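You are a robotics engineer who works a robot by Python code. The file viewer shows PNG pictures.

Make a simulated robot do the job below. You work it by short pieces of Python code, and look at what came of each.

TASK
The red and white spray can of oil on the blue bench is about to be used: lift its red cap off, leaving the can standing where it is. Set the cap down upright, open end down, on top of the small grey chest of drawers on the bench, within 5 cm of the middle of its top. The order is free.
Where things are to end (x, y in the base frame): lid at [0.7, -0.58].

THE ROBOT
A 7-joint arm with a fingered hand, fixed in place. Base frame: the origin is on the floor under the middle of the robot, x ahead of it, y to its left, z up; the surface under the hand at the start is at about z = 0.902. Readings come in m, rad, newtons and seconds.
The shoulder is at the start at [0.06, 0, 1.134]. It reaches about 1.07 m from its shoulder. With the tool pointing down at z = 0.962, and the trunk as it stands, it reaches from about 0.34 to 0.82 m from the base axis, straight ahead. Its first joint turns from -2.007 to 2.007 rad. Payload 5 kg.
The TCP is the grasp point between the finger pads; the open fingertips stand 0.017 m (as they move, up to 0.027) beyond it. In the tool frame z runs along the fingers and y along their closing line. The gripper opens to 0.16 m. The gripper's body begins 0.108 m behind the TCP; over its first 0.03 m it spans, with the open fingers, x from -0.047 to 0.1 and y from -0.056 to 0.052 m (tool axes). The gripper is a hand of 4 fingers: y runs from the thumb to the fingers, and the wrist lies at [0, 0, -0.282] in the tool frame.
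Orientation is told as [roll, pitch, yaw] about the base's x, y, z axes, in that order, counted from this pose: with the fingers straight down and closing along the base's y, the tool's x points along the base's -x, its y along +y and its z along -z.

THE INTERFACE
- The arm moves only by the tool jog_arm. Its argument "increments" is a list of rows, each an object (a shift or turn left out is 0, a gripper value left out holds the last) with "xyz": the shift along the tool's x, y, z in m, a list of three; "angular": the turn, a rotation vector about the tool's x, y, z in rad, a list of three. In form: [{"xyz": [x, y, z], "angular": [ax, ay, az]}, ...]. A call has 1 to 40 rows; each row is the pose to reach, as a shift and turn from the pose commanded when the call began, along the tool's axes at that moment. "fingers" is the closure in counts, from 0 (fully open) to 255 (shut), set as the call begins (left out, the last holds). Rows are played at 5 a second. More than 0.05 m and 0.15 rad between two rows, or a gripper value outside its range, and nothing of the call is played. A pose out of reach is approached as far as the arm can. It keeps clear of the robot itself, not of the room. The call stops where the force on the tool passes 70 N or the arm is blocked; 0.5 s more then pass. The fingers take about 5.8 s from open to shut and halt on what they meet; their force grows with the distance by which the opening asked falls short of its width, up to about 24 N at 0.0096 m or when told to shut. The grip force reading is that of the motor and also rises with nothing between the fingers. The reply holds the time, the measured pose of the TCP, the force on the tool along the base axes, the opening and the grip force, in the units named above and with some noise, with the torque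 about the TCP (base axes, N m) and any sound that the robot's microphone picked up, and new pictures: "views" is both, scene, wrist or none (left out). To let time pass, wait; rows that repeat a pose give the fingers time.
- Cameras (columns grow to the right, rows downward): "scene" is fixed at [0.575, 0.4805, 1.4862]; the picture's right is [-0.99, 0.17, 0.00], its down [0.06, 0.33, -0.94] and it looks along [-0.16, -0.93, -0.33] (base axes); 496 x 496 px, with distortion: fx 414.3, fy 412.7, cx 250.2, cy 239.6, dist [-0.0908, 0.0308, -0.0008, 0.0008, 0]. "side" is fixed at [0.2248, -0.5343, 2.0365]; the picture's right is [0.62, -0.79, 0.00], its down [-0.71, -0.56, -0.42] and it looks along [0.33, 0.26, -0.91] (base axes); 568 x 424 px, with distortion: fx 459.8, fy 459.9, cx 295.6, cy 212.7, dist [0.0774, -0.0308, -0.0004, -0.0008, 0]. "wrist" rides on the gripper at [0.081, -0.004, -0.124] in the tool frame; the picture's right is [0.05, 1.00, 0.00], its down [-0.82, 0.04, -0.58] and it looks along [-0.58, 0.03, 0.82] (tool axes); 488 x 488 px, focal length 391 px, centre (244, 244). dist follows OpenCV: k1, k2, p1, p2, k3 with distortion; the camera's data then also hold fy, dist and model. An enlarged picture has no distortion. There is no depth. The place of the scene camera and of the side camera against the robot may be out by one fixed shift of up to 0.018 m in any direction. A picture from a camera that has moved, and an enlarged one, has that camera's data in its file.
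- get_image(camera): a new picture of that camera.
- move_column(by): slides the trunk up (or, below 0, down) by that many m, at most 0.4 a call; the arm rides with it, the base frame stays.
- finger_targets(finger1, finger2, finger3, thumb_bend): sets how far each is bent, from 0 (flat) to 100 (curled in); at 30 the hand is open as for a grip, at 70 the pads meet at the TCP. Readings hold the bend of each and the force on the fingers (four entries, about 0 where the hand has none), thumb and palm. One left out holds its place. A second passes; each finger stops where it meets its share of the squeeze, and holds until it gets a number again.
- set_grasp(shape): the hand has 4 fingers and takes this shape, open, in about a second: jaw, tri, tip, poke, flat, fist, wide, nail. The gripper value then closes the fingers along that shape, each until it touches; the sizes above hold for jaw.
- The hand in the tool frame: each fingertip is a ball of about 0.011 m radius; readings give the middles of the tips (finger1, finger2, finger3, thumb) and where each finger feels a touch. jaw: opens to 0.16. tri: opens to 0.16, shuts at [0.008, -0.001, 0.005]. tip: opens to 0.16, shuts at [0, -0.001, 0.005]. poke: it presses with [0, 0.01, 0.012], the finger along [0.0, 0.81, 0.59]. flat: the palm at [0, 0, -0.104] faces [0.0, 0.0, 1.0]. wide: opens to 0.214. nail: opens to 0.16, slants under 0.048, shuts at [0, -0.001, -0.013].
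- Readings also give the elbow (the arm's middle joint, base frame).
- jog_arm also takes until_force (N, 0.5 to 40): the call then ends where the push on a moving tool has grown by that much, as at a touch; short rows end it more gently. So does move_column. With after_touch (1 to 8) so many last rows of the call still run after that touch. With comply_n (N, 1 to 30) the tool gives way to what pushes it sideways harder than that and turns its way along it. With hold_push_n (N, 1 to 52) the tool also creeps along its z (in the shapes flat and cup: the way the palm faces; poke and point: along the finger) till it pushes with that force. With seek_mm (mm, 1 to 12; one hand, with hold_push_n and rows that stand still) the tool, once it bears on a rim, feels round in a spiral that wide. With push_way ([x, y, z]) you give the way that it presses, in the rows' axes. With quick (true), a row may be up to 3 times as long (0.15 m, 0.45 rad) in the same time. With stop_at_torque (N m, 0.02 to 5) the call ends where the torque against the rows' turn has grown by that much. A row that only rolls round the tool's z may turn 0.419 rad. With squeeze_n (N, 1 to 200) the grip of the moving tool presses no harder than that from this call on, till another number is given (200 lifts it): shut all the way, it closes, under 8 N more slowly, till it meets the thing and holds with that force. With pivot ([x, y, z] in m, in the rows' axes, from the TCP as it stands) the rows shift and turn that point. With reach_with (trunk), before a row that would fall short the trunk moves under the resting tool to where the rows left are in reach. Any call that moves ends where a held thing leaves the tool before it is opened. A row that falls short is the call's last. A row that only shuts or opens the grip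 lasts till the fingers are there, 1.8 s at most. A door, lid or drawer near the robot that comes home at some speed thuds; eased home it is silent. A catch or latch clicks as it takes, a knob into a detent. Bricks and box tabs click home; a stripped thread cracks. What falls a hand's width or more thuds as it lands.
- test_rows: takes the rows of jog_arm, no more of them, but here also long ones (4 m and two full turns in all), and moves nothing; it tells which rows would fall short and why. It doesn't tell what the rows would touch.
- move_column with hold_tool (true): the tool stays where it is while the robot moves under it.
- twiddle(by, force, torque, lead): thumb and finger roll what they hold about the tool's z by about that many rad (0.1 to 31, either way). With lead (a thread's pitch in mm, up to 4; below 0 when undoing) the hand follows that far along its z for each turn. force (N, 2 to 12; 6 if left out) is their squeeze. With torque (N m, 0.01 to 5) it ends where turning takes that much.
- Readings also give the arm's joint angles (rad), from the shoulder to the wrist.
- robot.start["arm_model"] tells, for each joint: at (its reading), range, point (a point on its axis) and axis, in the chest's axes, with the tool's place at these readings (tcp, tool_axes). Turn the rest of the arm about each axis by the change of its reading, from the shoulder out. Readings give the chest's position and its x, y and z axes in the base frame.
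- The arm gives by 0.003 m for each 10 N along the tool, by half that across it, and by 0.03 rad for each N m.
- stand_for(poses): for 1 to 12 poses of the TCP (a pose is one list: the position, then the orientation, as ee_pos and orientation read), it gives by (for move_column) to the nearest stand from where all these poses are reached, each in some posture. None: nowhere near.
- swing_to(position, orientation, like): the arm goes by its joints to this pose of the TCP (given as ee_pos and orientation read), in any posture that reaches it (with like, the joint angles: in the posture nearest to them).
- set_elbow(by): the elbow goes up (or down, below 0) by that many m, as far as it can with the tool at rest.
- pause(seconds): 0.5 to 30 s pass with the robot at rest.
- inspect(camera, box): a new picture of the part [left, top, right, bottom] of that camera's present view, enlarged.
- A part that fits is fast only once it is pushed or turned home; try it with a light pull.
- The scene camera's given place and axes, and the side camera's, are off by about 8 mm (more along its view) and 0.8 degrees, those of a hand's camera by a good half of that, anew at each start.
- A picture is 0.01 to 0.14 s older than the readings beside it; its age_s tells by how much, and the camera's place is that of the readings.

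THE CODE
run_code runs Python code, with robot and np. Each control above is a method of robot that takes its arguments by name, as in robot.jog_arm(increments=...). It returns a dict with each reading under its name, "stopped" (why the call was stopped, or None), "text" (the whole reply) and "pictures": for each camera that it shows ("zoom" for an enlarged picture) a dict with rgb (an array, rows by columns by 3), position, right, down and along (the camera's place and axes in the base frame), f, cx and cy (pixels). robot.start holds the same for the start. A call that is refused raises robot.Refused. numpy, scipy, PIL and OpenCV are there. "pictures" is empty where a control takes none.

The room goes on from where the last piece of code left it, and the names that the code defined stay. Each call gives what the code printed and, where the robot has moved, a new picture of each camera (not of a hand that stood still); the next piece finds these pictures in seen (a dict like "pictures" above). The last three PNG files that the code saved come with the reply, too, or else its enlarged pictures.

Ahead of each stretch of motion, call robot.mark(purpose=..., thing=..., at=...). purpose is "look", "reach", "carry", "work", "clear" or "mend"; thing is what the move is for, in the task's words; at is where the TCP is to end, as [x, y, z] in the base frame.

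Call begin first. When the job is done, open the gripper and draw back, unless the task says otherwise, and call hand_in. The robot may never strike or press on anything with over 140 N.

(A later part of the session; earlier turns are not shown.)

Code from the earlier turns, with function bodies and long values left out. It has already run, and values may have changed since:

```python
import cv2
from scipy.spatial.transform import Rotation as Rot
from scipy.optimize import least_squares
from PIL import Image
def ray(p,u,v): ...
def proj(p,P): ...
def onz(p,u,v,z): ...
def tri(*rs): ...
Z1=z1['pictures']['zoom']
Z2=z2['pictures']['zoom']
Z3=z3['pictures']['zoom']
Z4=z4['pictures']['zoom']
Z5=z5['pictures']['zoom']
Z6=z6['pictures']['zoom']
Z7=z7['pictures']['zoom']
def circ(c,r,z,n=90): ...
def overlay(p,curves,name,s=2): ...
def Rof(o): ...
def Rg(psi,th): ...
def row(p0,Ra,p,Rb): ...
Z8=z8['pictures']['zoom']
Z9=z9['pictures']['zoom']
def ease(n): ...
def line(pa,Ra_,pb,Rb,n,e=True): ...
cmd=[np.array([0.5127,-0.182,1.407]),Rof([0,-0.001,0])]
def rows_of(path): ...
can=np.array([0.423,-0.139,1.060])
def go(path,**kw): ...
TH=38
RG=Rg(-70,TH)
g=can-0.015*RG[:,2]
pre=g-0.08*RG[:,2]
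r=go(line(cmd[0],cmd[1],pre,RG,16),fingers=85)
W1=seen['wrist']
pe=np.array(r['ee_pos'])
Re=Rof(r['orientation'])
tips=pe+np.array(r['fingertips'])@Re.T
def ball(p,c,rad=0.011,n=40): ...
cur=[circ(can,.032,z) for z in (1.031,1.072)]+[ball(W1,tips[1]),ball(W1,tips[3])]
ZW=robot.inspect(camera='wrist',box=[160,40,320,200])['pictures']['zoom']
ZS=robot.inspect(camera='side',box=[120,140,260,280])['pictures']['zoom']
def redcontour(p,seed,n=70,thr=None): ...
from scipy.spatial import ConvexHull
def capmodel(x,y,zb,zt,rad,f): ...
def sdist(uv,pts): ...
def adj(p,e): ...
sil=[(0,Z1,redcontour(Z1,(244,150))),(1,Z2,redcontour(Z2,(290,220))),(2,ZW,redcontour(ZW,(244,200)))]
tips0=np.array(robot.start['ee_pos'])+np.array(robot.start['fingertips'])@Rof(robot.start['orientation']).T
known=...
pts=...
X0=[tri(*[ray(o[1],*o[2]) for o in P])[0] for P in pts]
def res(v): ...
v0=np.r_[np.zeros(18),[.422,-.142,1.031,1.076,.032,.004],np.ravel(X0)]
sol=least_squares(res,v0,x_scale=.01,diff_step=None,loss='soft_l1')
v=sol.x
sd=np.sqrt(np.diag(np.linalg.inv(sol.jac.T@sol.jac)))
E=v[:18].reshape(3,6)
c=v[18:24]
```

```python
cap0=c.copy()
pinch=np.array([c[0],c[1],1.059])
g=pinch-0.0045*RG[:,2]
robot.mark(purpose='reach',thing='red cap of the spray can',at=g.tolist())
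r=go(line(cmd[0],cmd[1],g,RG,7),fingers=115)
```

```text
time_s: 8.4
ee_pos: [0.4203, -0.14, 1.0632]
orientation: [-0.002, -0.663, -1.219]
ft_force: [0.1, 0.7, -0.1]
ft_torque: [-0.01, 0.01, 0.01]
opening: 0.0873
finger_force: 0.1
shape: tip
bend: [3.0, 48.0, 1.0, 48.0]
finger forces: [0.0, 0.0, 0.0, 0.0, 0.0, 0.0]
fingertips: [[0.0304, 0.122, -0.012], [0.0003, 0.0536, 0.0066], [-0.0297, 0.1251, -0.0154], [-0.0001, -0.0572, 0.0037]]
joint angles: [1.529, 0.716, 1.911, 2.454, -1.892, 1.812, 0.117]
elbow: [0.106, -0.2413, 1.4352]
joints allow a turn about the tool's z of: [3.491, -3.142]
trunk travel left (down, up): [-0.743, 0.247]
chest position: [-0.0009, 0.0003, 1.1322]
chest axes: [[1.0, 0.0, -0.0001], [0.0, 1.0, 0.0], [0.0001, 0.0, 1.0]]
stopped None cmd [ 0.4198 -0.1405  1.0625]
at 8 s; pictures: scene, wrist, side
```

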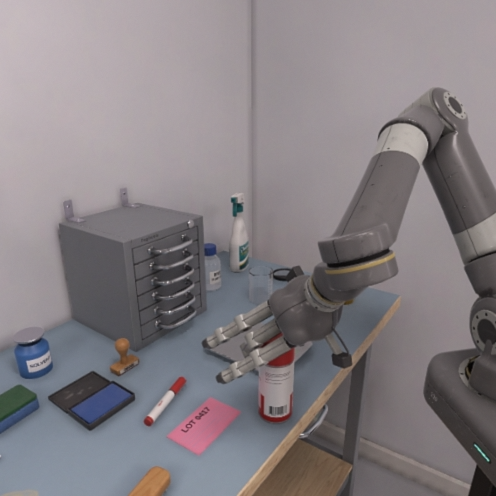

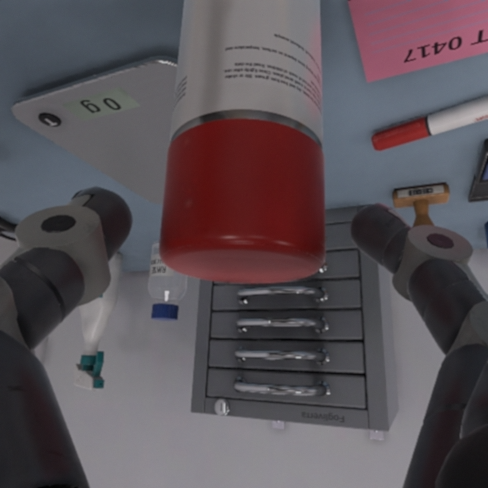

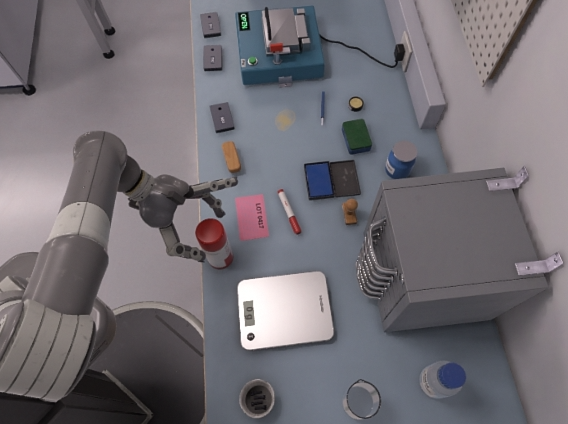

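```python
W2=seen['wrist'];r2=r;S2=dict(seen)
pe=np.array(r['ee_pos']);Re=Rof(r['orientation'])
tips=pe+np.array(r['fingertips'])@Re.T
ZW2=robot.inspect(camera='wrist',box=[90,70,400,380])['pictures']['zoom']
q=adj(ZW2,E[2])
overlay(q,[circ(c,c[4],c[2]),circ(c,c[4],1.059),ball(q,tips[1]),ball(q,tips[3],.013)],'a.png')
ZS2=robot.inspect(camera='side',box=[160,185,260,285])['pictures']['zoom']
q=adj(ZS2,E[1])
overlay(q,[circ(c,c[4],1.059),ball(q,tips[1]),ball(q,tips[3],.013)],'b.png')
print((pinch-pe)@Re)
```

```text
[ 0.0002 -0.0007  0.0052]
at 8 s; pictures: a.png, b.png
```

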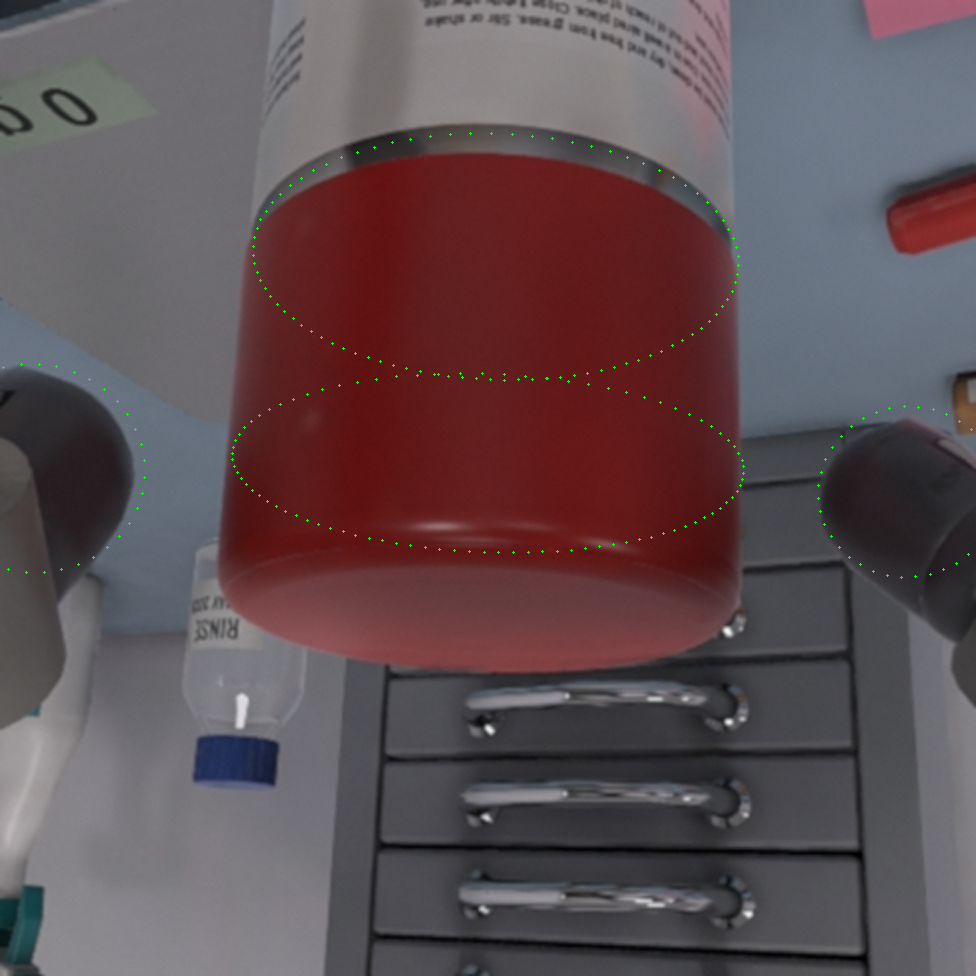

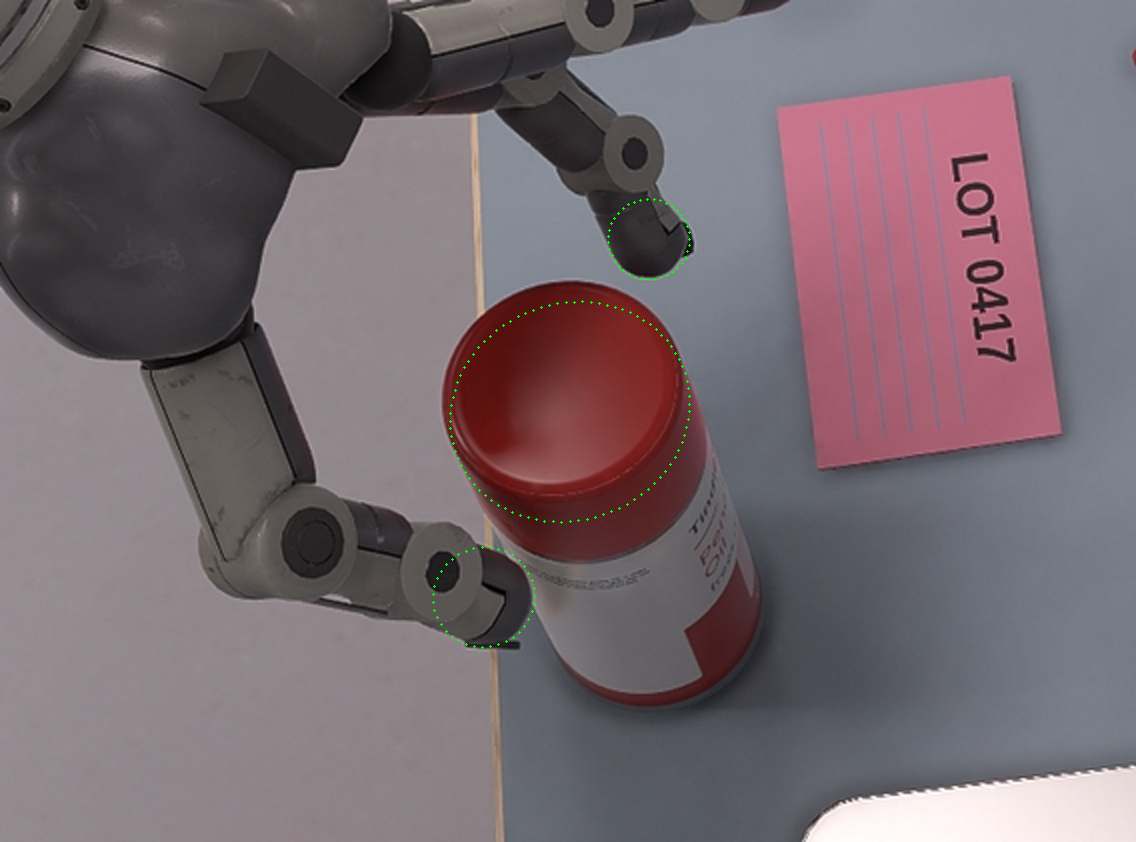

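```python
g=cmd[0]+0.0007*RG[:,1]+np.array([0,0,0.001])
robot.mark(purpose='reach',thing='red cap of the spray can',at=g.tolist())
r=go([(g,RG)]*7,fingers=255,squeeze_n=10)
```

```text
time_s: 10.3
ee_pos: [0.4214, -0.1421, 1.064]
orientation: [-0.002, -0.663, -1.219]
ft_force: [0.1, -0.6, 0.2]
mean force: [-0.08, -0.13, 0.17]
ft_torque: [0.03, 0.03, 0.04]
opening: 0.0601
finger_force: 10.1
shape: tip
bend: [12.0, 56.0, 12.0, 54.0]
finger forces: [0.0, 9.0, 0.0, 0.0, 9.1, 0.0]
fingertips: [[0.03, 0.1118, -0.004], [0.0005, 0.0394, 0.0067], [-0.0301, 0.1135, -0.0058], [0.0, -0.0437, 0.0044]]
touch: [-, [0.0005, 0.0311, 0.0061], -, [-0.0006, -0.0327, 0.0043]]
joint angles: [1.527, 0.714, 1.911, 2.45, -1.892, 1.812, 0.113]
elbow: [0.106, -0.2413, 1.4352]
joints allow a turn about the tool's z of: [3.491, -3.142]
trunk travel left (down, up): [-0.743, 0.247]
chest position: [-0.0009, 0.0002, 1.1321]
chest axes: [[1.0, 0.0, -0.0001], [0.0, 1.0, 0.0001], [0.0001, -0.0001, 1.0]]
stopped None cmd [ 0.4204 -0.1403  1.0635]
at 10 s; pictures: scene, wrist, side
```

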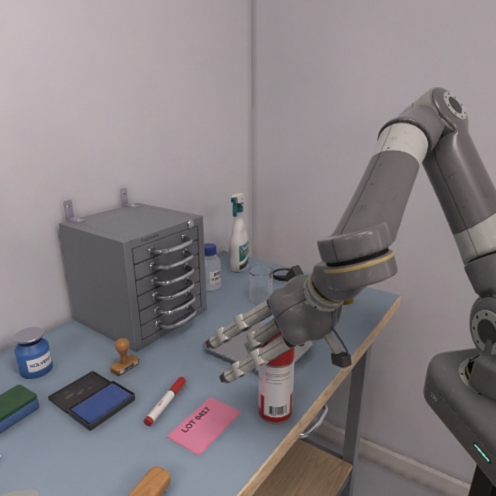

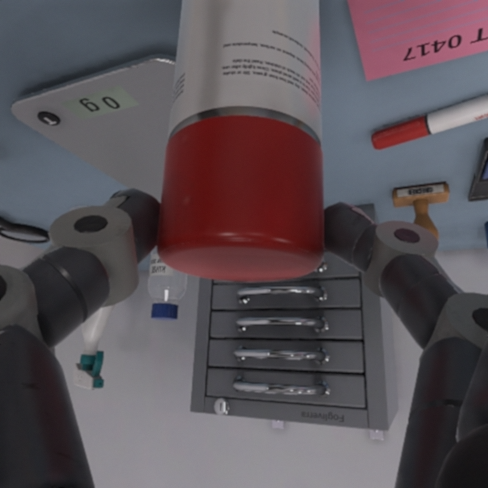

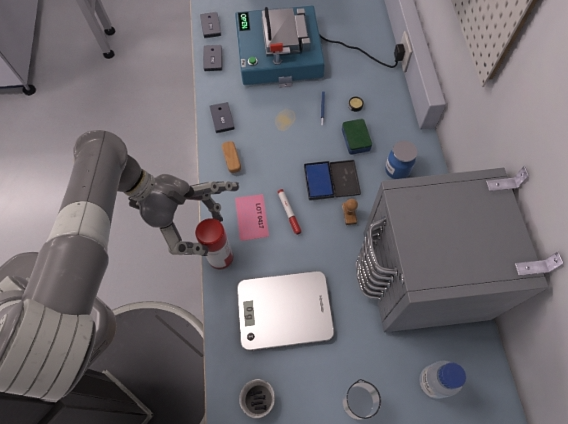

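```python
W3=seen['wrist'];r3=r
robot.mark(purpose='work',thing='red cap of the spray can',at=(g+[0,0,0.012]).tolist())
r=go(line(g,RG,g+[0,0,0.012],RG,5))
ZA=robot.inspect(camera='scene',box=[220,315,335,430])['pictures']['zoom']
overlay(adj(ZA,E[0]),[circ(c,c[4],.902)],'a.png')
```

```text
time_s: 11.6
ee_pos: [0.4208, -0.1394, 1.0757]
orientation: [-0.002, -0.663, -1.219]
ft_force: [-0.3, 0.2, -2.7]
ft_torque: [-0.01, -0.01, -0.03]
opening: 0.0596
finger_force: 10.4
shape: tip
bend: [20.0, 56.0, 26.0, 54.0]
finger forces: [0.0, 8.9, 0.0, 0.1, 8.8, 0.0]
fingertips: [[0.0297, 0.1012, 0.0032], [0.0005, 0.0394, 0.0067], [-0.0295, 0.096, 0.0042], [0.0, -0.0437, 0.0044]]
touch: [-, [-0.0003, 0.0314, 0.0064], -, [-0.0003, -0.0332, 0.0045]]
joint angles: [1.545, 0.721, 1.948, 2.435, -1.887, 1.843, 0.077]
elbow: [0.1009, -0.2455, 1.4318]
joints allow a turn about the tool's z of: [3.491, -3.142]
trunk travel left (down, up): [-0.743, 0.247]
chest position: [-0.0006, 0.0001, 1.1319]
chest axes: [[1.0, 0.0, -0.0003], [0.0, 1.0, 0.0002], [0.0003, -0.0002, 1.0]]
stopped None cmd [ 0.4204 -0.1403  1.0755]
at 12 s; pictures: scene, wrist, side, a.png
```

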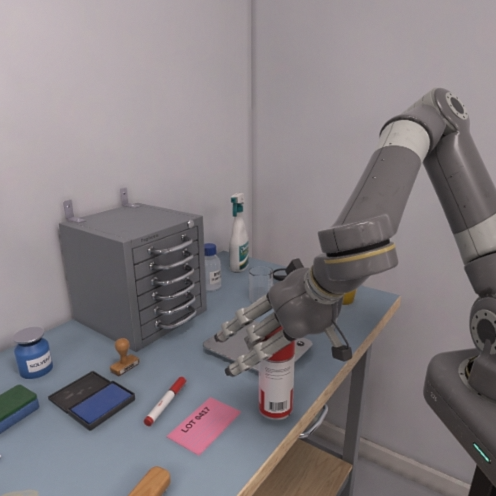

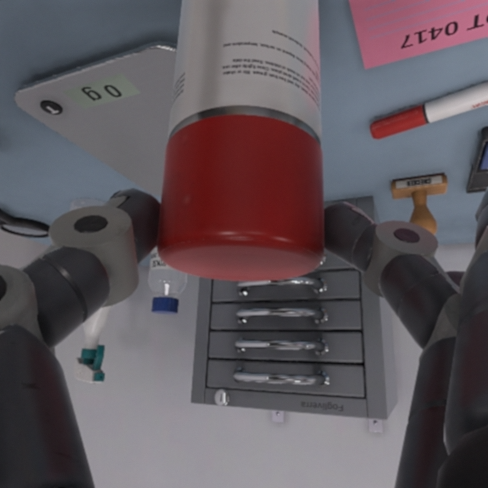

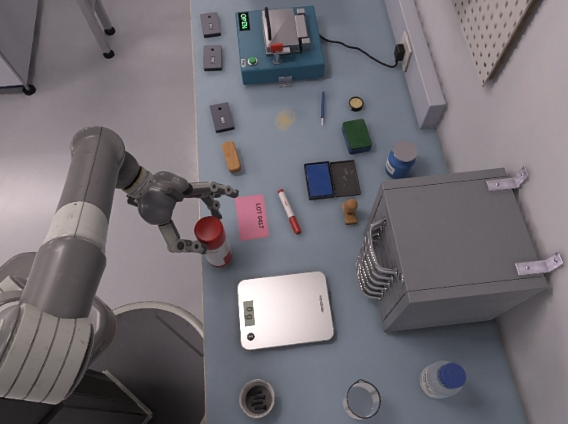

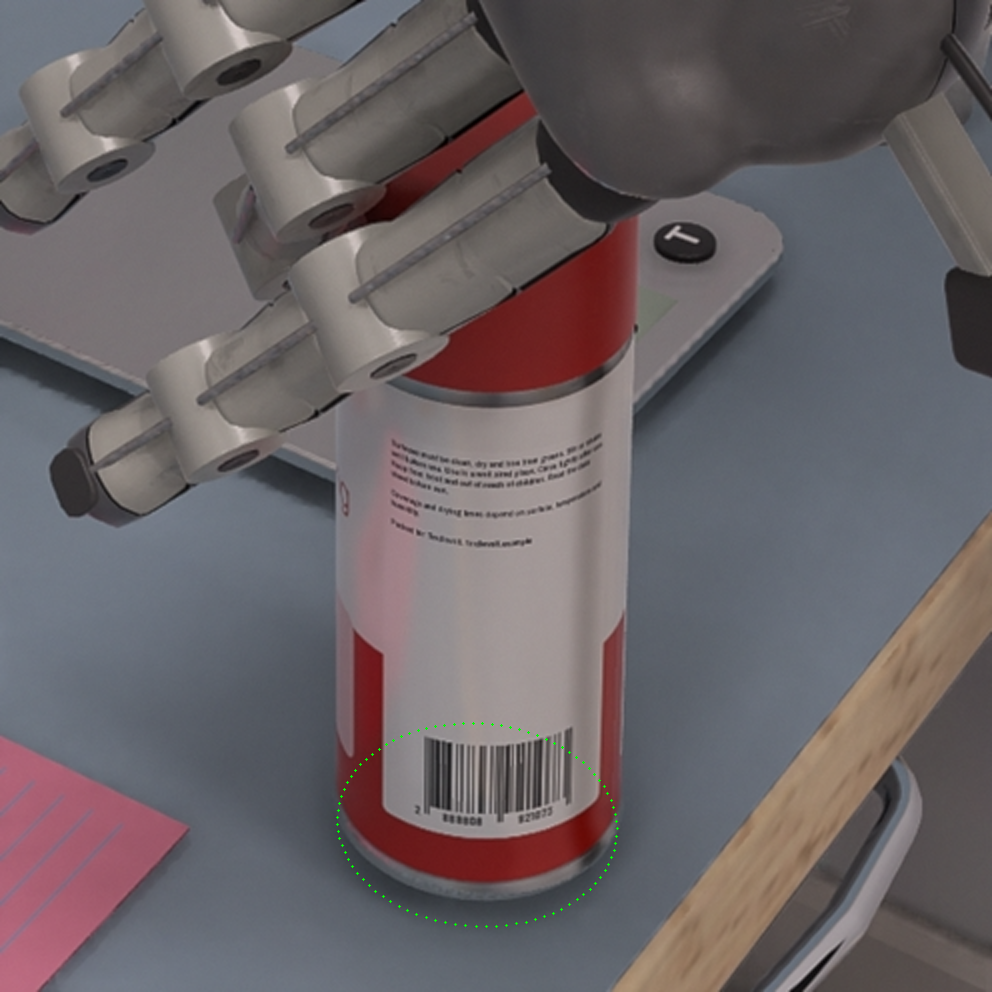

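```python
W4=seen['wrist']
def prof(W):
    im=W['rgb'].astype(float)[:,232:256].mean(1)
    return im
for W in (W2,W3,W4):
    p=prof(W);print(p[102:124,1].round(0))
a=robot.inspect(camera='wrist',box=[160,40,330,210]);print(a['text'],a.keys())
b=robot.get_image(camera='wrist');print(b['text']);print(prof(b['pictures']['wrist'])[102:124,1].round(0))
a2=robot.inspect(camera='side',box=[160,175,270,285])
```

```text
[123. 123. 122. 122. 122. 122. 116.  92.  71.  67.  68.  70.  71.  72.
  74.  73.  63.  42.  29.  26.  26.  26.]
[126. 125. 126. 116.  90.  71.  71.  72.  74.  75.  77.  78.  76.  60.
  39.  29.  28.  28.  28.  28.  28.  28.]
[133. 133. 127. 103.  79.  73.  75.  76.  78.  79.  81.  80.  69.  47.
  32.  29.  29.  30.  30.  30.  30.  29.]
2.87 times; it has an f, cx and cy of its own dict_keys(['stopped', 'text', '2.87 times; it has an f, cx and cy of its own', 'pictures'])
taken
[127. 127. 122. 102.  76.  68.  70.  71.  72.  74.  76.  77.  71.  50.
  32.  28.  27.  27.  27.  28.  28.  28.]
at 12 s; pictures: 044_zoom.png, 046_zoom.png
```

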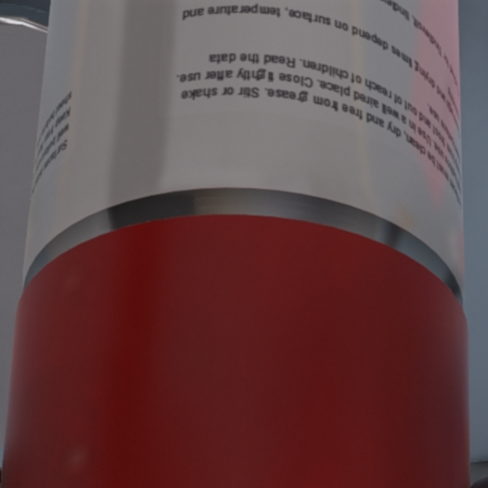

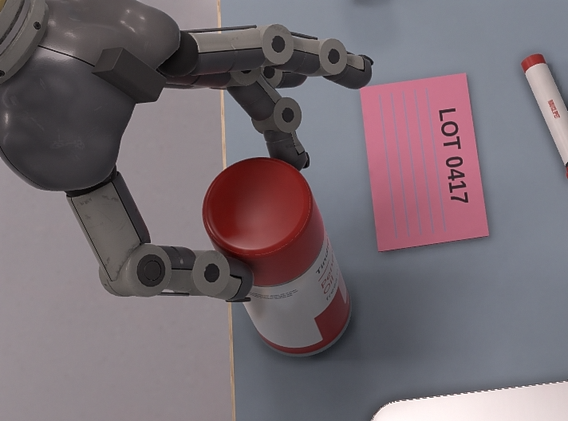

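```python
gp=g+[0,0,-0.002]
robot.mark(purpose='work',thing='red cap of the spray can',at=gp.tolist())
r=go(line(cmd[0],RG,gp,RG,6)+[(gp,RG)]*2,fingers=255,squeeze_n=23)
```

```text
time_s: 13.5
ee_pos: [0.4208, -0.1397, 1.0632]
orientation: [0.002, -0.664, -1.22]
ft_force: [-1.4, -1.0, 3.2]
mean force: [-1.52, -0.06, 4.37]
ft_torque: [-0.03, 0.05, -0.02]
opening: 0.0583
finger_force: 22.6
shape: tip
bend: [19.0, 56.0, 26.0, 55.0]
finger forces: [0.0, 21.9, 0.1, 0.1, 23.3, 0.1]
fingertips: [[0.0294, 0.1014, 0.0022], [0.0005, 0.0394, 0.0067], [-0.0302, 0.0948, 0.0037], [-0.0006, -0.0432, 0.0033]]
touch: [-, [0.0002, 0.0309, 0.0065], -, [-0.0002, -0.0326, 0.0041]]
joint angles: [1.518, 0.723, 1.909, 2.452, -1.901, 1.824, 0.115]
elbow: [0.1092, -0.2446, 1.4305]
joints allow a turn about the tool's z of: [3.491, -3.142]
trunk travel left (down, up): [-0.743, 0.247]
chest position: [-0.0012, 0.0003, 1.1321]
chest axes: [[1.0, -0.0001, 0.0002], [0.0001, 1.0, 0.0], [-0.0002, 0.0, 1.0]]
stopped None cmd [ 0.4204 -0.1403  1.0615]
at 14 s; pictures: scene, wrist, side
```

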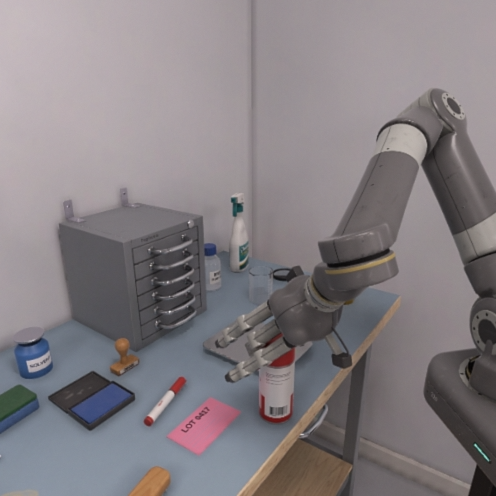

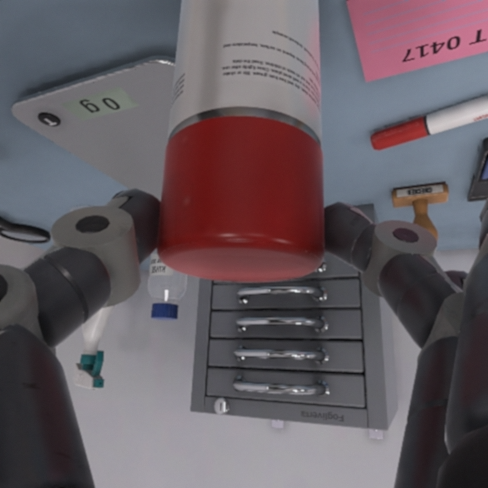

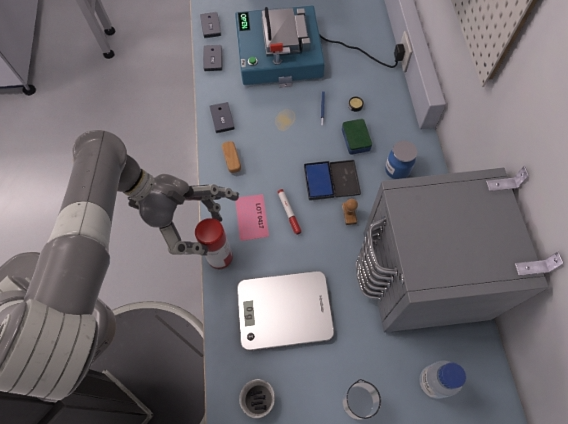

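```python
Y=RG[:,1].copy();UP=np.array([0,0,1.]);H=np.cross(Y,UP)
hinge=np.array([c[0],c[1],c[2]])-0.032*Y
def about(p,R,P,axis,a,dz=0):
    Q=Rot.from_rotvec(axis*a).as_matrix()
    return P+Q@(p-P)+UP*dz,Q@R
path=[about(gp,RG,hinge,H,0.10*k,-0.0015*min(1,2*k)) for k in ease(7)]
robot.mark(purpose='work',thing='red cap of the spray can',at=path[-1][0].tolist())
r=go(path)
a=robot.inspect(camera='wrist',box=[140,20,350,230])
ZA=robot.inspect(camera='scene',box=[220,315,335,430])['pictures']['zoom']
overlay(a['pictures']['zoom'],[],'b.png',1)
overlay(adj(ZA,E[0]),[circ(c,c[4],.902)],'a.png')
```

```text
time_s: 15.4
ee_pos: [0.4168, -0.1407, 1.0651]
orientation: [0.105, -0.659, -1.287]
ft_force: [-1.8, -1.6, 3.7]
ft_torque: [-0.18, 0.5, 0.02]
opening: 0.0583
finger_force: 23.2
shape: tip
bend: [19.0, 56.0, 26.0, 55.0]
finger forces: [0.1, 22.6, 0.1, 0.0, 24.7, 0.1]
fingertips: [[0.0294, 0.1014, 0.0022], [0.0006, 0.0396, 0.0073], [-0.0302, 0.0948, 0.0037], [-0.0003, -0.0423, 0.0031]]
touch: [-, [0.0003, 0.0324, 0.0062], -, [0.0, -0.0323, 0.0039]]
joint angles: [1.587, 0.771, 1.977, 2.501, -1.934, 1.808, 0.175]
elbow: [0.0926, -0.2592, 1.4223]
joints allow a turn about the tool's z of: [3.491, -3.142]
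trunk travel left (down, up): [-0.743, 0.247]
chest position: [-0.0012, 0.0003, 1.1321]
chest axes: [[1.0, 0.0, 0.0002], [0.0, 1.0, 0.0], [-0.0002, 0.0, 1.0]]
stopped None cmd [ 0.4174 -0.1414  1.0632]
at 15 s; pictures: scene, wrist, side, b.png, a.png
```

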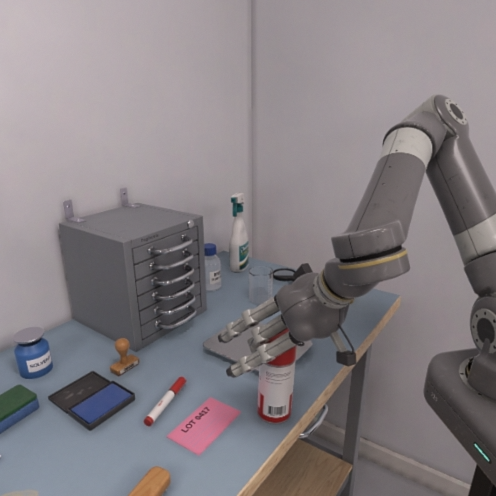

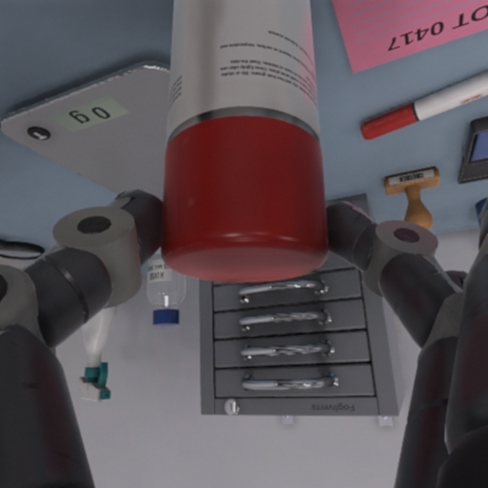

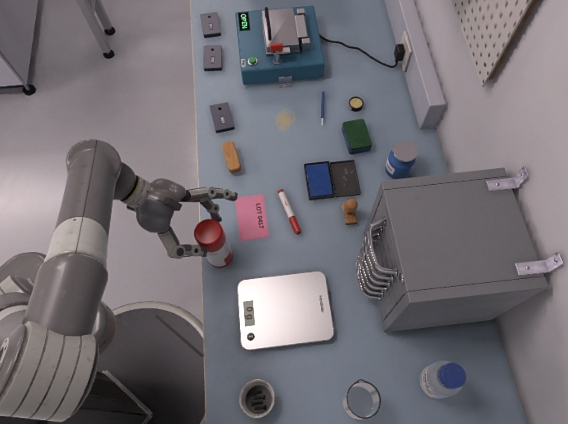

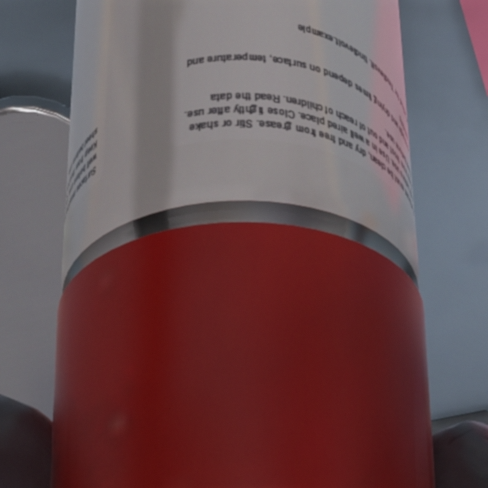

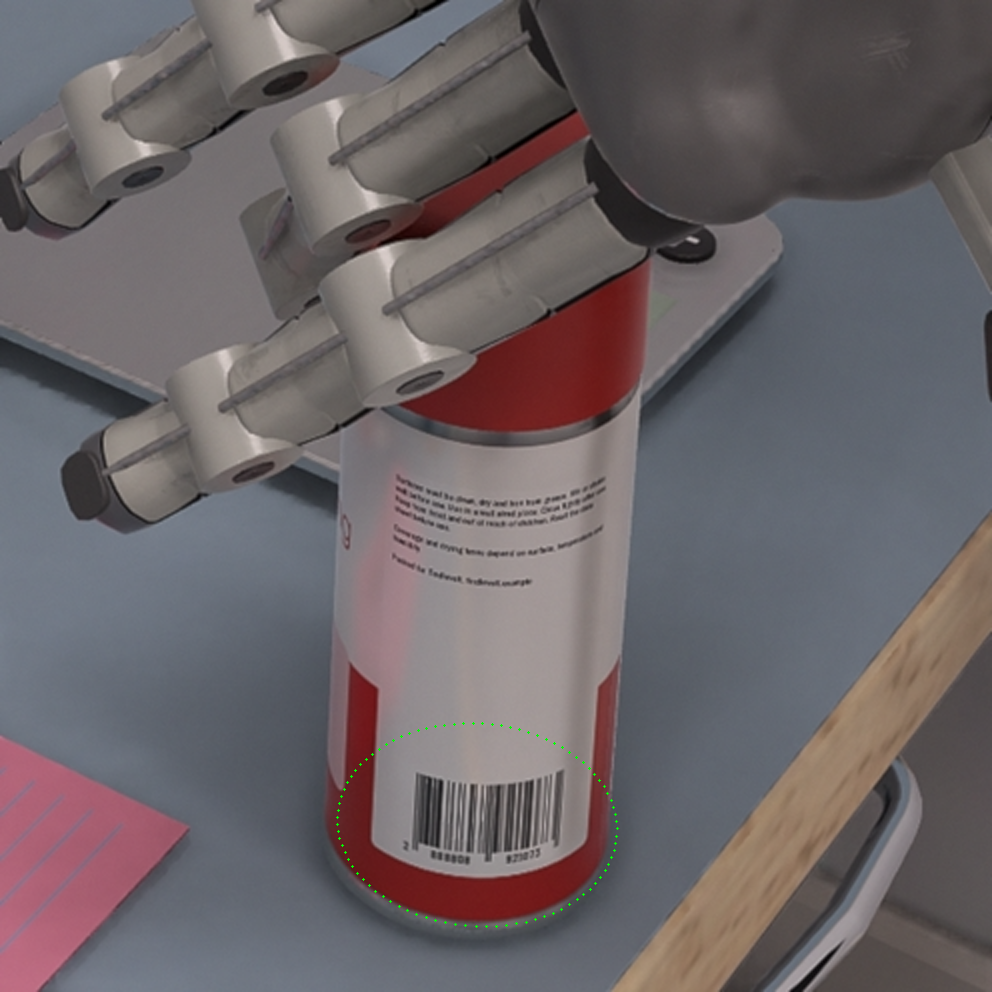

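```python
W5=seen['wrist']
ZB=robot.inspect(camera='wrist',box=[100,0,390,290])['pictures']['zoom']
ZC=robot.inspect(camera='wrist',box=[160,40,330,210])['pictures']['zoom']
import os
print(sorted(os.listdir('.'))[-20:])
def band(im,cols,lo,hi):
    out=[]
    for u in cols:
        p=im[lo:hi,u-2:u+3].astype(float).mean(1)
        red=(p[:,0]-p[:,1]);t=(red[-1]+red[0])/2
        i=np.argmax(red>t);e2=i-1+(t-red[i-1])/(red[i]-red[i-1])
        d=-np.diff(cv2.GaussianBlur(p[:,1:2],(0,0),1)[:,0])[:max(i-6,3)]
        j=np.argmax(d);out.append((u,round(lo+j+.5,1),round(lo+e2,1),round(e2-j-.5,1)))
    return np.array(out)
old=np.array(Image.open('044_zoom.png').convert('RGB')) if os.path.exists('044_zoom.png') else None
cols=[50,80,120,150,240,360,410,440]
if old is not None: print(band(old,cols,150,340).T)
print(band(ZC['rgb'],cols,150,340).T)
overlay(ZB,[],'a.png');overlay(ZC,[],'b.png',1)
```

```text
['.link', '.mark', '.new', '.shown', 'a.png', 'b.png', 'c.png', 'now.json', 'pics', 'printed.txt']
[[ 50.   80.  120.  150.  240.  360.  410.  440. ]
 [247.5 226.5 209.5 200.5 189.5 207.5 230.5 256.5]
 [269.5 250.9 234.2 226.  216.3 232.7 255.3 276.6]
 [ 22.   24.4  24.7  25.5  26.8  25.2  24.8  20.1]]
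at 15 s; pictures: a.png, b.png
```

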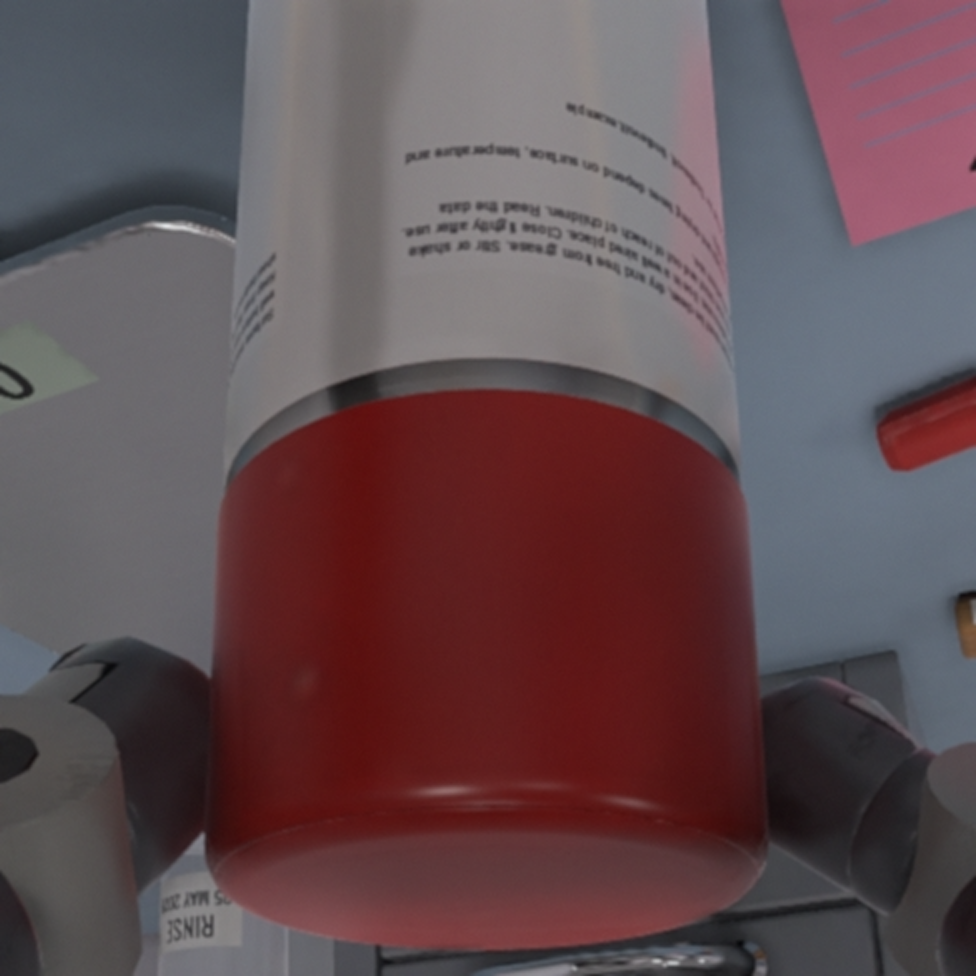

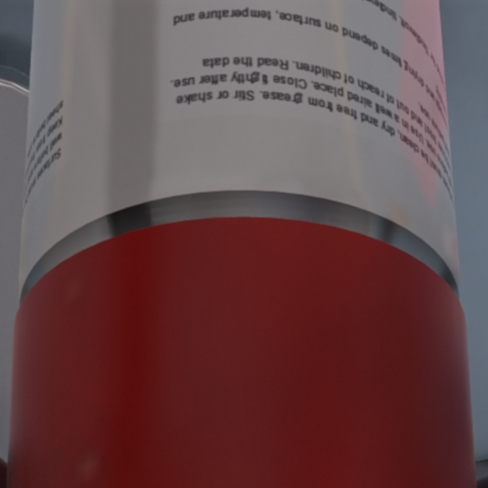

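```python
path=[about(gp,RG,hinge,H,0.10+0.08*k,-0.0015-0.0042*min(1,1.6*k)) for k in ease(6)]
robot.mark(purpose='work',thing='red cap of the spray can',at=path[-1][0].tolist())
r=go(path)
ZC=robot.inspect(camera='wrist',box=[160,40,330,210])['pictures']['zoom']
print(band(ZC['rgb'],cols,150,340).T)
ZA=robot.inspect(camera='scene',box=[220,315,335,430])['pictures']['zoom']
overlay(ZC,[],'b.png',1)
overlay(adj(ZA,E[0]),[circ(c,c[4],.902)],'a.png')
```

```text
time_s: 17.1
ee_pos: [0.4153, -0.1417, 1.0634]
orientation: [0.19, -0.654, -1.341]
ft_force: [-3.6, -1.4, 7.8]
ft_torque: [-0.32, 0.91, 0.0]
opening: 0.0582
finger_force: 22.9
shape: tip
bend: [19.0, 55.0, 27.0, 55.0]
finger forces: [0.0, 22.9, 0.0, 0.1, 26.8, 0.1]
fingertips: [[0.0294, 0.1014, 0.0022], [0.0006, 0.0396, 0.0073], [-0.0296, 0.0938, 0.0033], [0.0001, -0.0411, 0.0027]]
touch: [-, [0.0, 0.0332, 0.0058], -, [0.0001, -0.0323, 0.0042]]
joint angles: [1.637, 0.813, 2.021, 2.546, -1.969, 1.791, 0.229]
elbow: [0.0787, -0.269, 1.4112]
joints allow a turn about the tool's z of: [3.316, -3.316]
trunk travel left (down, up): [-0.743, 0.247]
chest position: [-0.0006, 0.0001, 1.1329]
chest axes: [[1.0, 0.0, 0.0005], [0.0, 1.0, 0.0002], [-0.0005, -0.0002, 1.0]]
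stopped None cmd [ 0.4147 -0.1424  1.0612]
[[ 50.   80.  120.  150.  240.  360.  410.  440. ]
 [256.5 236.5 219.5 210.5 197.5 212.5 235.5 262.5]
 [281.  262.5 245.1 236.5 224.  237.1 258.3 278.5]
 [ 24.5  26.   25.6  26.   26.5  24.6  22.8  16. ]]
at 17 s; pictures: scene, wrist, side, b.png, a.png
```

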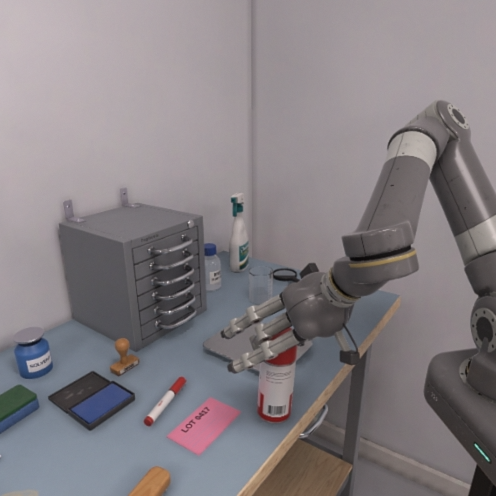

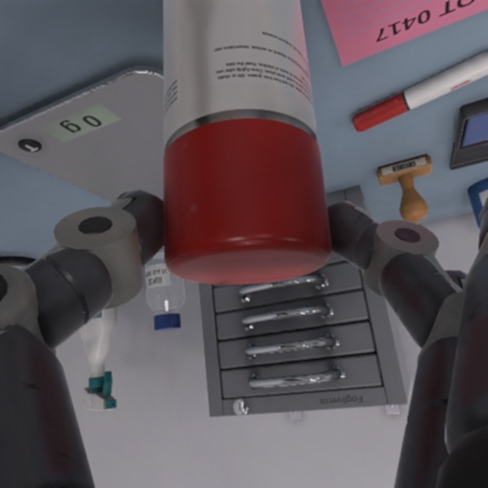

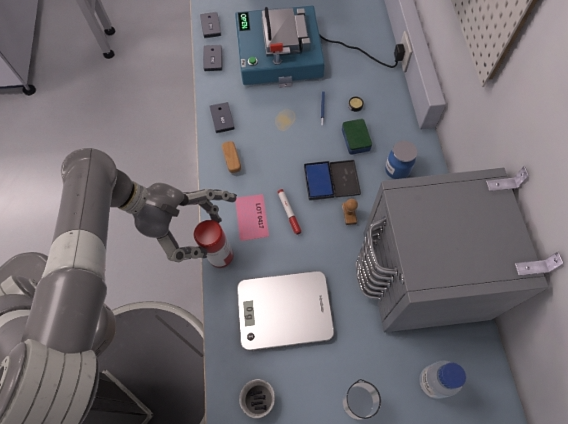

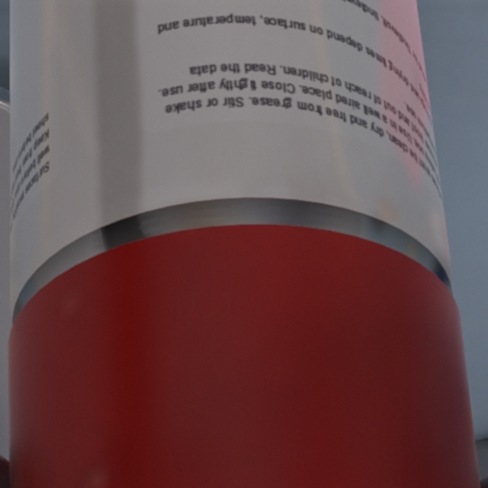

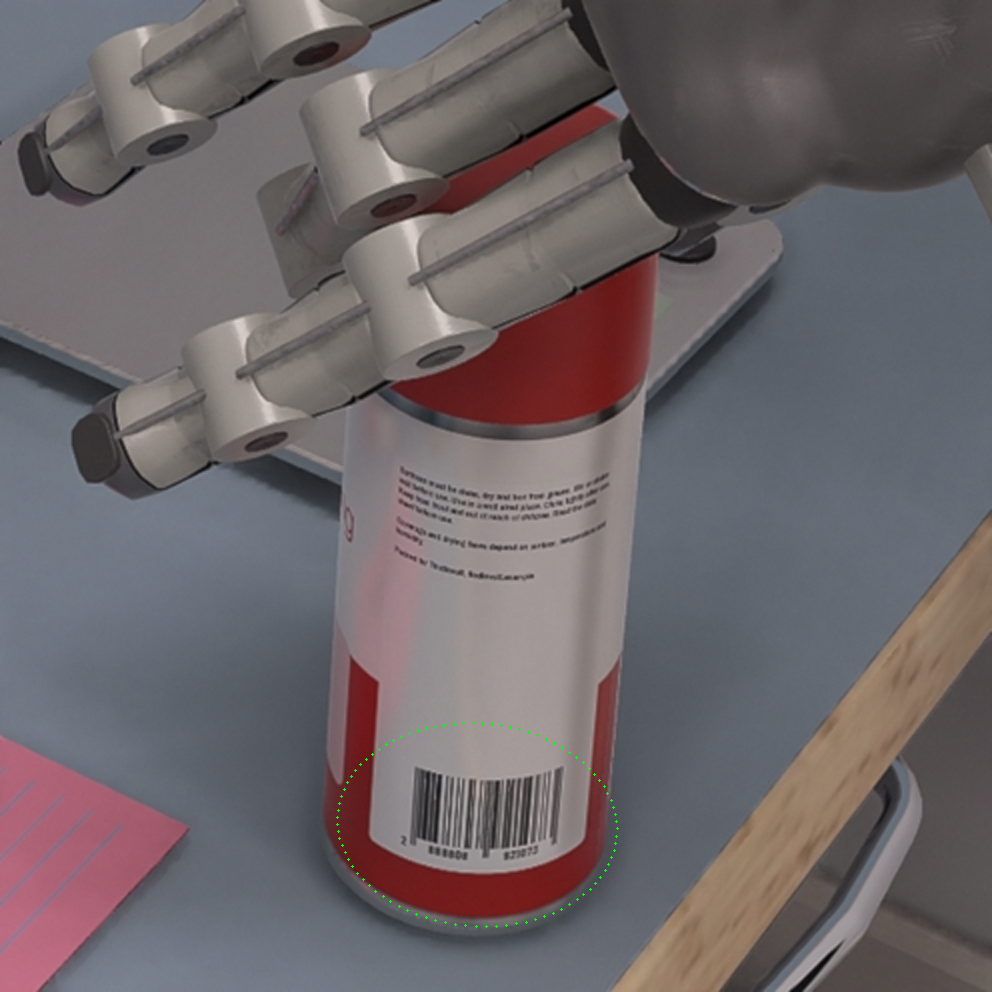

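```python
import time
from scipy.optimize import root
def rv(v):
    a=np.linalg.norm(v)
    K=np.array([[0,-v[2],v[1]],[v[2],0,-v[0]],[-v[1],v[0],0]])
    if a<1e-9: return np.eye(3)+K
    return np.eye(3)+np.sin(a)/a*K+(1-np.cos(a))/a/a*K@K
def cr(a,b): return np.stack([a[:,1]*b[:,2]-a[:,2]*b[:,1],a[:,2]*b[:,0]-a[:,0]*b[:,2],a[:,0]*b[:,1]-a[:,1]*b[:,0]],1)
# frame: x=H, y=Y, z up, origin at the middle of the cap's rim
def simulate(th0=30,d=0.008,z2=-0.008,F2=12,F3=12,xw=-0.03,dth=16,roll=0.0,press=0.004,mu=0.9,mut=0.36,n=16,roll0=0.,tors=0.004):
    Rh0=rv(np.array([roll0,0,0]))@Rg(0,th0)
    rad=np.array([.0105,.009,.009]);Rc=.032
    tl=np.array([[0,-.042,.004],[0,.041,.0065],[xw,.037,.0065]])
    piv=np.array([-d,0,z2]);p0=piv-Rh0@np.array([0,0,.0065])
    for i in range(3):
        for _ in range(20):
            P=p0+Rh0@tl[i];tl[i,1]-=np.sign(tl[i,1])*(np.hypot(P[0],P[1])-Rc-rad[i]+0.0004)
    ang=np.linspace(0,2*np.pi,16,endpoint=False);B=np.stack([.031*np.cos(ang),.031*np.sin(ang),np.full(16,-.128)],1)
    kn,kt,kb=3e4,2e4,2e4
    st=dict(ft=np.zeros((3,3)),fb=np.zeros((16,2)),Rb=np.eye(3),pb=np.zeros(3),Rh=Rh0,P=p0+tl@Rh0.T,Bw=B.copy(),tq=np.zeros(3))
    def f(u,pc,Rcmd,keep=False):
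        u=u*1e-3
        pb=u[:3];Rb=rv(u[3:6]*20);ph=pc+u[6:9];Rh=rv(u[9:12]*20)@Rcmd;df=u[12:].reshape(3,3)
        P=ph+(tl+df)@Rh.T
        ax=Rb[:,2];q=P-pb;q=q-np.outer(q@ax,ax);L=np.linalg.norm(q,axis=1);nn=q/L[:,None]
        fn=kn*np.maximum(Rc+rad-L,0);C=P-nn*rad[:,None]
        sl=(st['pb']+((C-pb)@Rb)@st['Rb'].T)-(st['P']+((C-P)@Rh)@st['Rh'].T)
        ft=st['ft']+kt*sl;ft-=nn*(ft*nn).sum(1)[:,None]
        dR=Rh@st['Rh'].T-Rb@st['Rb'].T;w=np.array([dR[2,1]-dR[1,2],dR[0,2]-dR[2,0],dR[1,0]-dR[0,1]])/2
        tq=st['tq']+kt*tors*(nn@w)*3
        m=np.sqrt((ft**2).sum(1)+tq**2)+1e-9;s=np.minimum(1,mu*fn/m);ft=ft*s[:,None];tq=tq*s
        F=ft-nn*fn[:,None];T=(nn*(tq*tors)[:,None]).sum(0)
        Bw=pb+B@Rb.T;pen=-.128-Bw[:,2];N=kb*(pen+np.sqrt(pen**2+1e-11))/2
        fb=st['fb']-kb*.3*(Bw-st['Bw'])[:,:2];m=np.linalg.norm(fb,axis=1)+1e-9;fb=fb*np.minimum(1,mut*N/m)[:,None]
        Fb=np.c_[fb,N];Wt=np.array([0,0,-2.7])
        r1=F.sum(0)+Fb.sum(0)+Wt
        r2=cr(C-pb,F).sum(0)+cr(Bw-pb,Fb).sum(0)+np.cross(-.064*ax,Wt)+T
        Fh=-F.sum(0);Th=-cr(C-ph,F).sum(0)-T
        r3=Fh@Rcmd-(u[6:9]@Rcmd)*np.array([6600,6600,3300])
        r4=Th-u[9:12]*20/0.03
        r5=-F@Rh-df*np.array([[8000,20000,8000],[8000,300,8000],[8000,300,8000]])+np.array([[0,F2+F3,0],[0,-F2,0],[0,-F3,0]])
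        if keep:
            st.update(ft=ft,fb=fb,Rb=Rb,pb=pb,Rh=Rh,P=P,Bw=Bw,tq=tq)
            hz=(C-pb)@ax
            return dict(V=(F@ax)[hz>0].sum(),hz=hz*1e3,s=s<1,tilt=np.degrees(u[3:6]*20),Fh=Fh,Th=Th,base=(pb-.128*ax)[:2]*1e3)
        return np.r_[r1,r2*20,r3,r4*20,r5.ravel()]
    u=np.zeros(21);out=[]
    for k in range(n+1):
        s=k/n
        Q=rv(np.array([roll*min(1,1.5*s),0,0]))@rv(np.array([0,-np.radians(dth)*s,0]))
        pc=piv+Q@(p0-piv)-UP*press*min(1,2*s);Rcmd=Q@Rh0
        so=root(f,u,args=(pc,Rcmd),method='lm',options=dict(maxiter=1200,xtol=1e-5,eps=1e-10));u=so.x
        o=f(u,pc,Rcmd,True);o['err']=np.abs(so.fun).max();out.append(o)
    return out
def show(o,step=2):
    for k in o[::step]: print('V %.1f'%k['V'],k['hz'].round(1),k['s'].astype(int),'tilt',k['tilt'].round(1),'F',k['Fh'].round(1),'T',k['Th'].round(2),k['base'].round(1),round(k['err'],2))
t=time.time();show(simulate());print(time.time()-t)
show(simulate(roll=0.1,press=0.003))
show(simulate(xw=0.03,d=-0.008,z2=0.007,press=0.0))
```

```text
V -0.7 [-5.8 -8.1  6.9] [0 0 0] tilt [ 0.1 -0.1 -0.8] F [ 0.3 -0.1  0.3] T [-0.07  0.01  0.02] [ 0.2 -0.3] 0.0
V 0.6 [-5.9 -8.2  7.1] [0 0 0] tilt [ 0.1 -0.3 -0.7] F [-0.1 -0.2  2.8] T [-0.09  0.12  0.01] [ 0.2 -0.3] 0.0
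V 1.6 [-6.  -8.4  7.3] [0 1 1] tilt [ 0.2 -0.6 -0.6] F [-0.5 -0.4  5.4] T [-0.11  0.22 -0.  ] [ 0.2 -0.2] 0.0
V 2.2 [-6.2 -8.7  7.4] [0 1 1] tilt [ 0.2 -0.7 -0.5] F [-0.7 -0.5  8. ] T [-0.14  0.27 -0.01] [ 0.2 -0.2] 0.0
V 2.6 [-6.4 -9.1  7.6] [1 1 1] tilt [ 0.2 -0.9 -0.3] F [-0.6 -0.7 10.5] T [-0.17  0.3  -0.02] [ 0.2 -0.1] 0.0
V 3.7 [-6.6 -9.5  7.9] [1 1 1] tilt [ 0.3 -1.  -0.2] F [-1.1 -1.   9.7] T [-0.21  0.35 -0.02] [0.2 0. ] 0.0
V 4.5 [-6.8 -9.8  8.2] [1 1 1] tilt [ 0.4 -1.2  0.1] F [-1.5 -1.2  9. ] T [-0.25  0.39 -0.02] [0.2 0.2] 0.0
V 5.3 [ -6.9 -10.2   8.5] [1 1 1] tilt [ 0.5 -1.3  0.4] F [-1.9 -1.4  8.4] T [-0.28  0.42 -0.02] [0.1 0.3] 0.0
V 5.8 [ -7.1 -10.5   8.8] [1 1 1] tilt [ 0.6 -1.5  0.7] F [-2.2 -1.6  7.8] T [-0.31  0.45 -0.01] [0.1 0.5] 0.0
0.5498654842376709
V -0.7 [-5.8 -8.1  6.9] [0 0 0] tilt [ 0.1 -0.1 -0.8] F [ 0.3 -0.1  0.3] T [-0.07  0.01  0.02] [ 0.2 -0.3] 0.0
V 1.8 [-6.1 -8.   7.2] [0 0 0] tilt [ 0.3 -0.4 -0.7] F [-0.5 -1.3  1.9] T [-0.25  0.15  0.01] [ 0.2 -0.2] 0.0
V 3.7 [-6.4 -8.   7.5] [0 1 0] tilt [ 0.7 -0.8 -0.7] F [-1.3 -2.   3.9] T [-0.38  0.25 -0.01] [0.6 0.4] 0.0
V 5.1 [-6.7 -8.1  7.8] [0 1 1] tilt [ 1.2 -1.3 -0.6] F [-1.8 -2.7  6.2] T [-0.5   0.32 -0.01] [1.1 1.2] 0.0
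V 6.2 [-7.  -8.2  8.1] [1 1 1] tilt [ 1.7 -1.7 -0.5] F [-2.2 -3.4  8.5] T [-0.62  0.38 -0.02] [1.5 2. ] 0.0
V 6.6 [-7.2 -8.3  8.3] [1 1 1] tilt [ 2.7 -2.5 -0.5] F [-2.5 -3.5  9.3] T [-0.64  0.4  -0.03] [2.9 3.9] 0.0
V 6.8 [-7.4 -8.5  8.6] [1 1 1] tilt [ 3.2 -3.  -0.4] F [-2.8 -3.4  9.5] T [-0.62  0.42 -0.03] [3.8 5.1] 0.0
V 6.9 [-7.6 -8.8  8.9] [1 1 1] tilt [ 3.5 -3.4 -0.2] F [-3.  -3.2  9.4] T [-0.58  0.44 -0.03] [4.4 5.8] 0.0
V 6.9 [-7.7 -9.1  9.1] [1 1 1] tilt [ 3.8 -3.9 -0. ] F [-3.1 -3.   9.3] T [-0.54  0.46 -0.04] [5.  6.6] 0.0
V -0.5 [ 9.1  7.1 -7.9] [0 0 0] tilt [-0.  -0.   0.6] F [ 0.1  0.8 -0.2] T [ 0.16  0.03 -0.02] [ 0.2 -0.3] 0.0
V 0.9 [ 9.1  7.2 -8.1] [0 0 0] tilt [-0.1 -0.1  0.4] F [-0.8  0.9  0.6] T [ 0.18  0.18 -0.01] [ 0.2 -0.4] 0.0
V 1.6 [ 9.1  7.3 -8.3] [0 1 1] tilt [-0.3 -0.4  0.2] F [-1.4  0.8  1.7] T [0.19 0.3  0.  ] [ 0.7 -0.9] 0.0
V 2.0 [ 9.1  7.5 -8.6] [0 1 1] tilt [-0.4 -0.6 -0.1] F [-1.8  0.8  2.8] T [0.21 0.38 0.01] [ 1.  -1.2] 0.0
V 2.5 [ 9.1  7.8 -9. ] [1 1 1] tilt [-0.5 -0.6 -0.4] F [-2.1  0.9  3.6] T [0.24 0.44 0.01] [ 1.  -1.3] 0.0
V 2.8 [ 9.1  8.  -9.4] [1 1 1] tilt [-0.6 -0.6 -0.7] F [-2.3  1.   4.3] T [0.27 0.48 0.02] [ 1.  -1.5] 0.0
V 2.8 [ 9.2  8.2 -9.9] [1 1 1] tilt [-0.7 -0.6 -1. ] F [-2.5  1.   5.1] T [0.3  0.51 0.03] [ 1.  -1.6] 0.0
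V 2.7 [  9.2   8.4 -10.4] [1 1 1] tilt [-0.7 -0.6 -1.3] F [-2.7  1.   5.7] T [0.32 0.54 0.04] [ 0.9 -1.7] 0.0
V 2.4 [  9.2   8.6 -10.9] [1 1 1] tilt [-0.8 -0.6 -1.6] F [-2.9  1.   6.4] T [0.34 0.56 0.05] [ 0.9 -1.9] 0.0
at 17 s; pictures: none, as the robot has not moved
```

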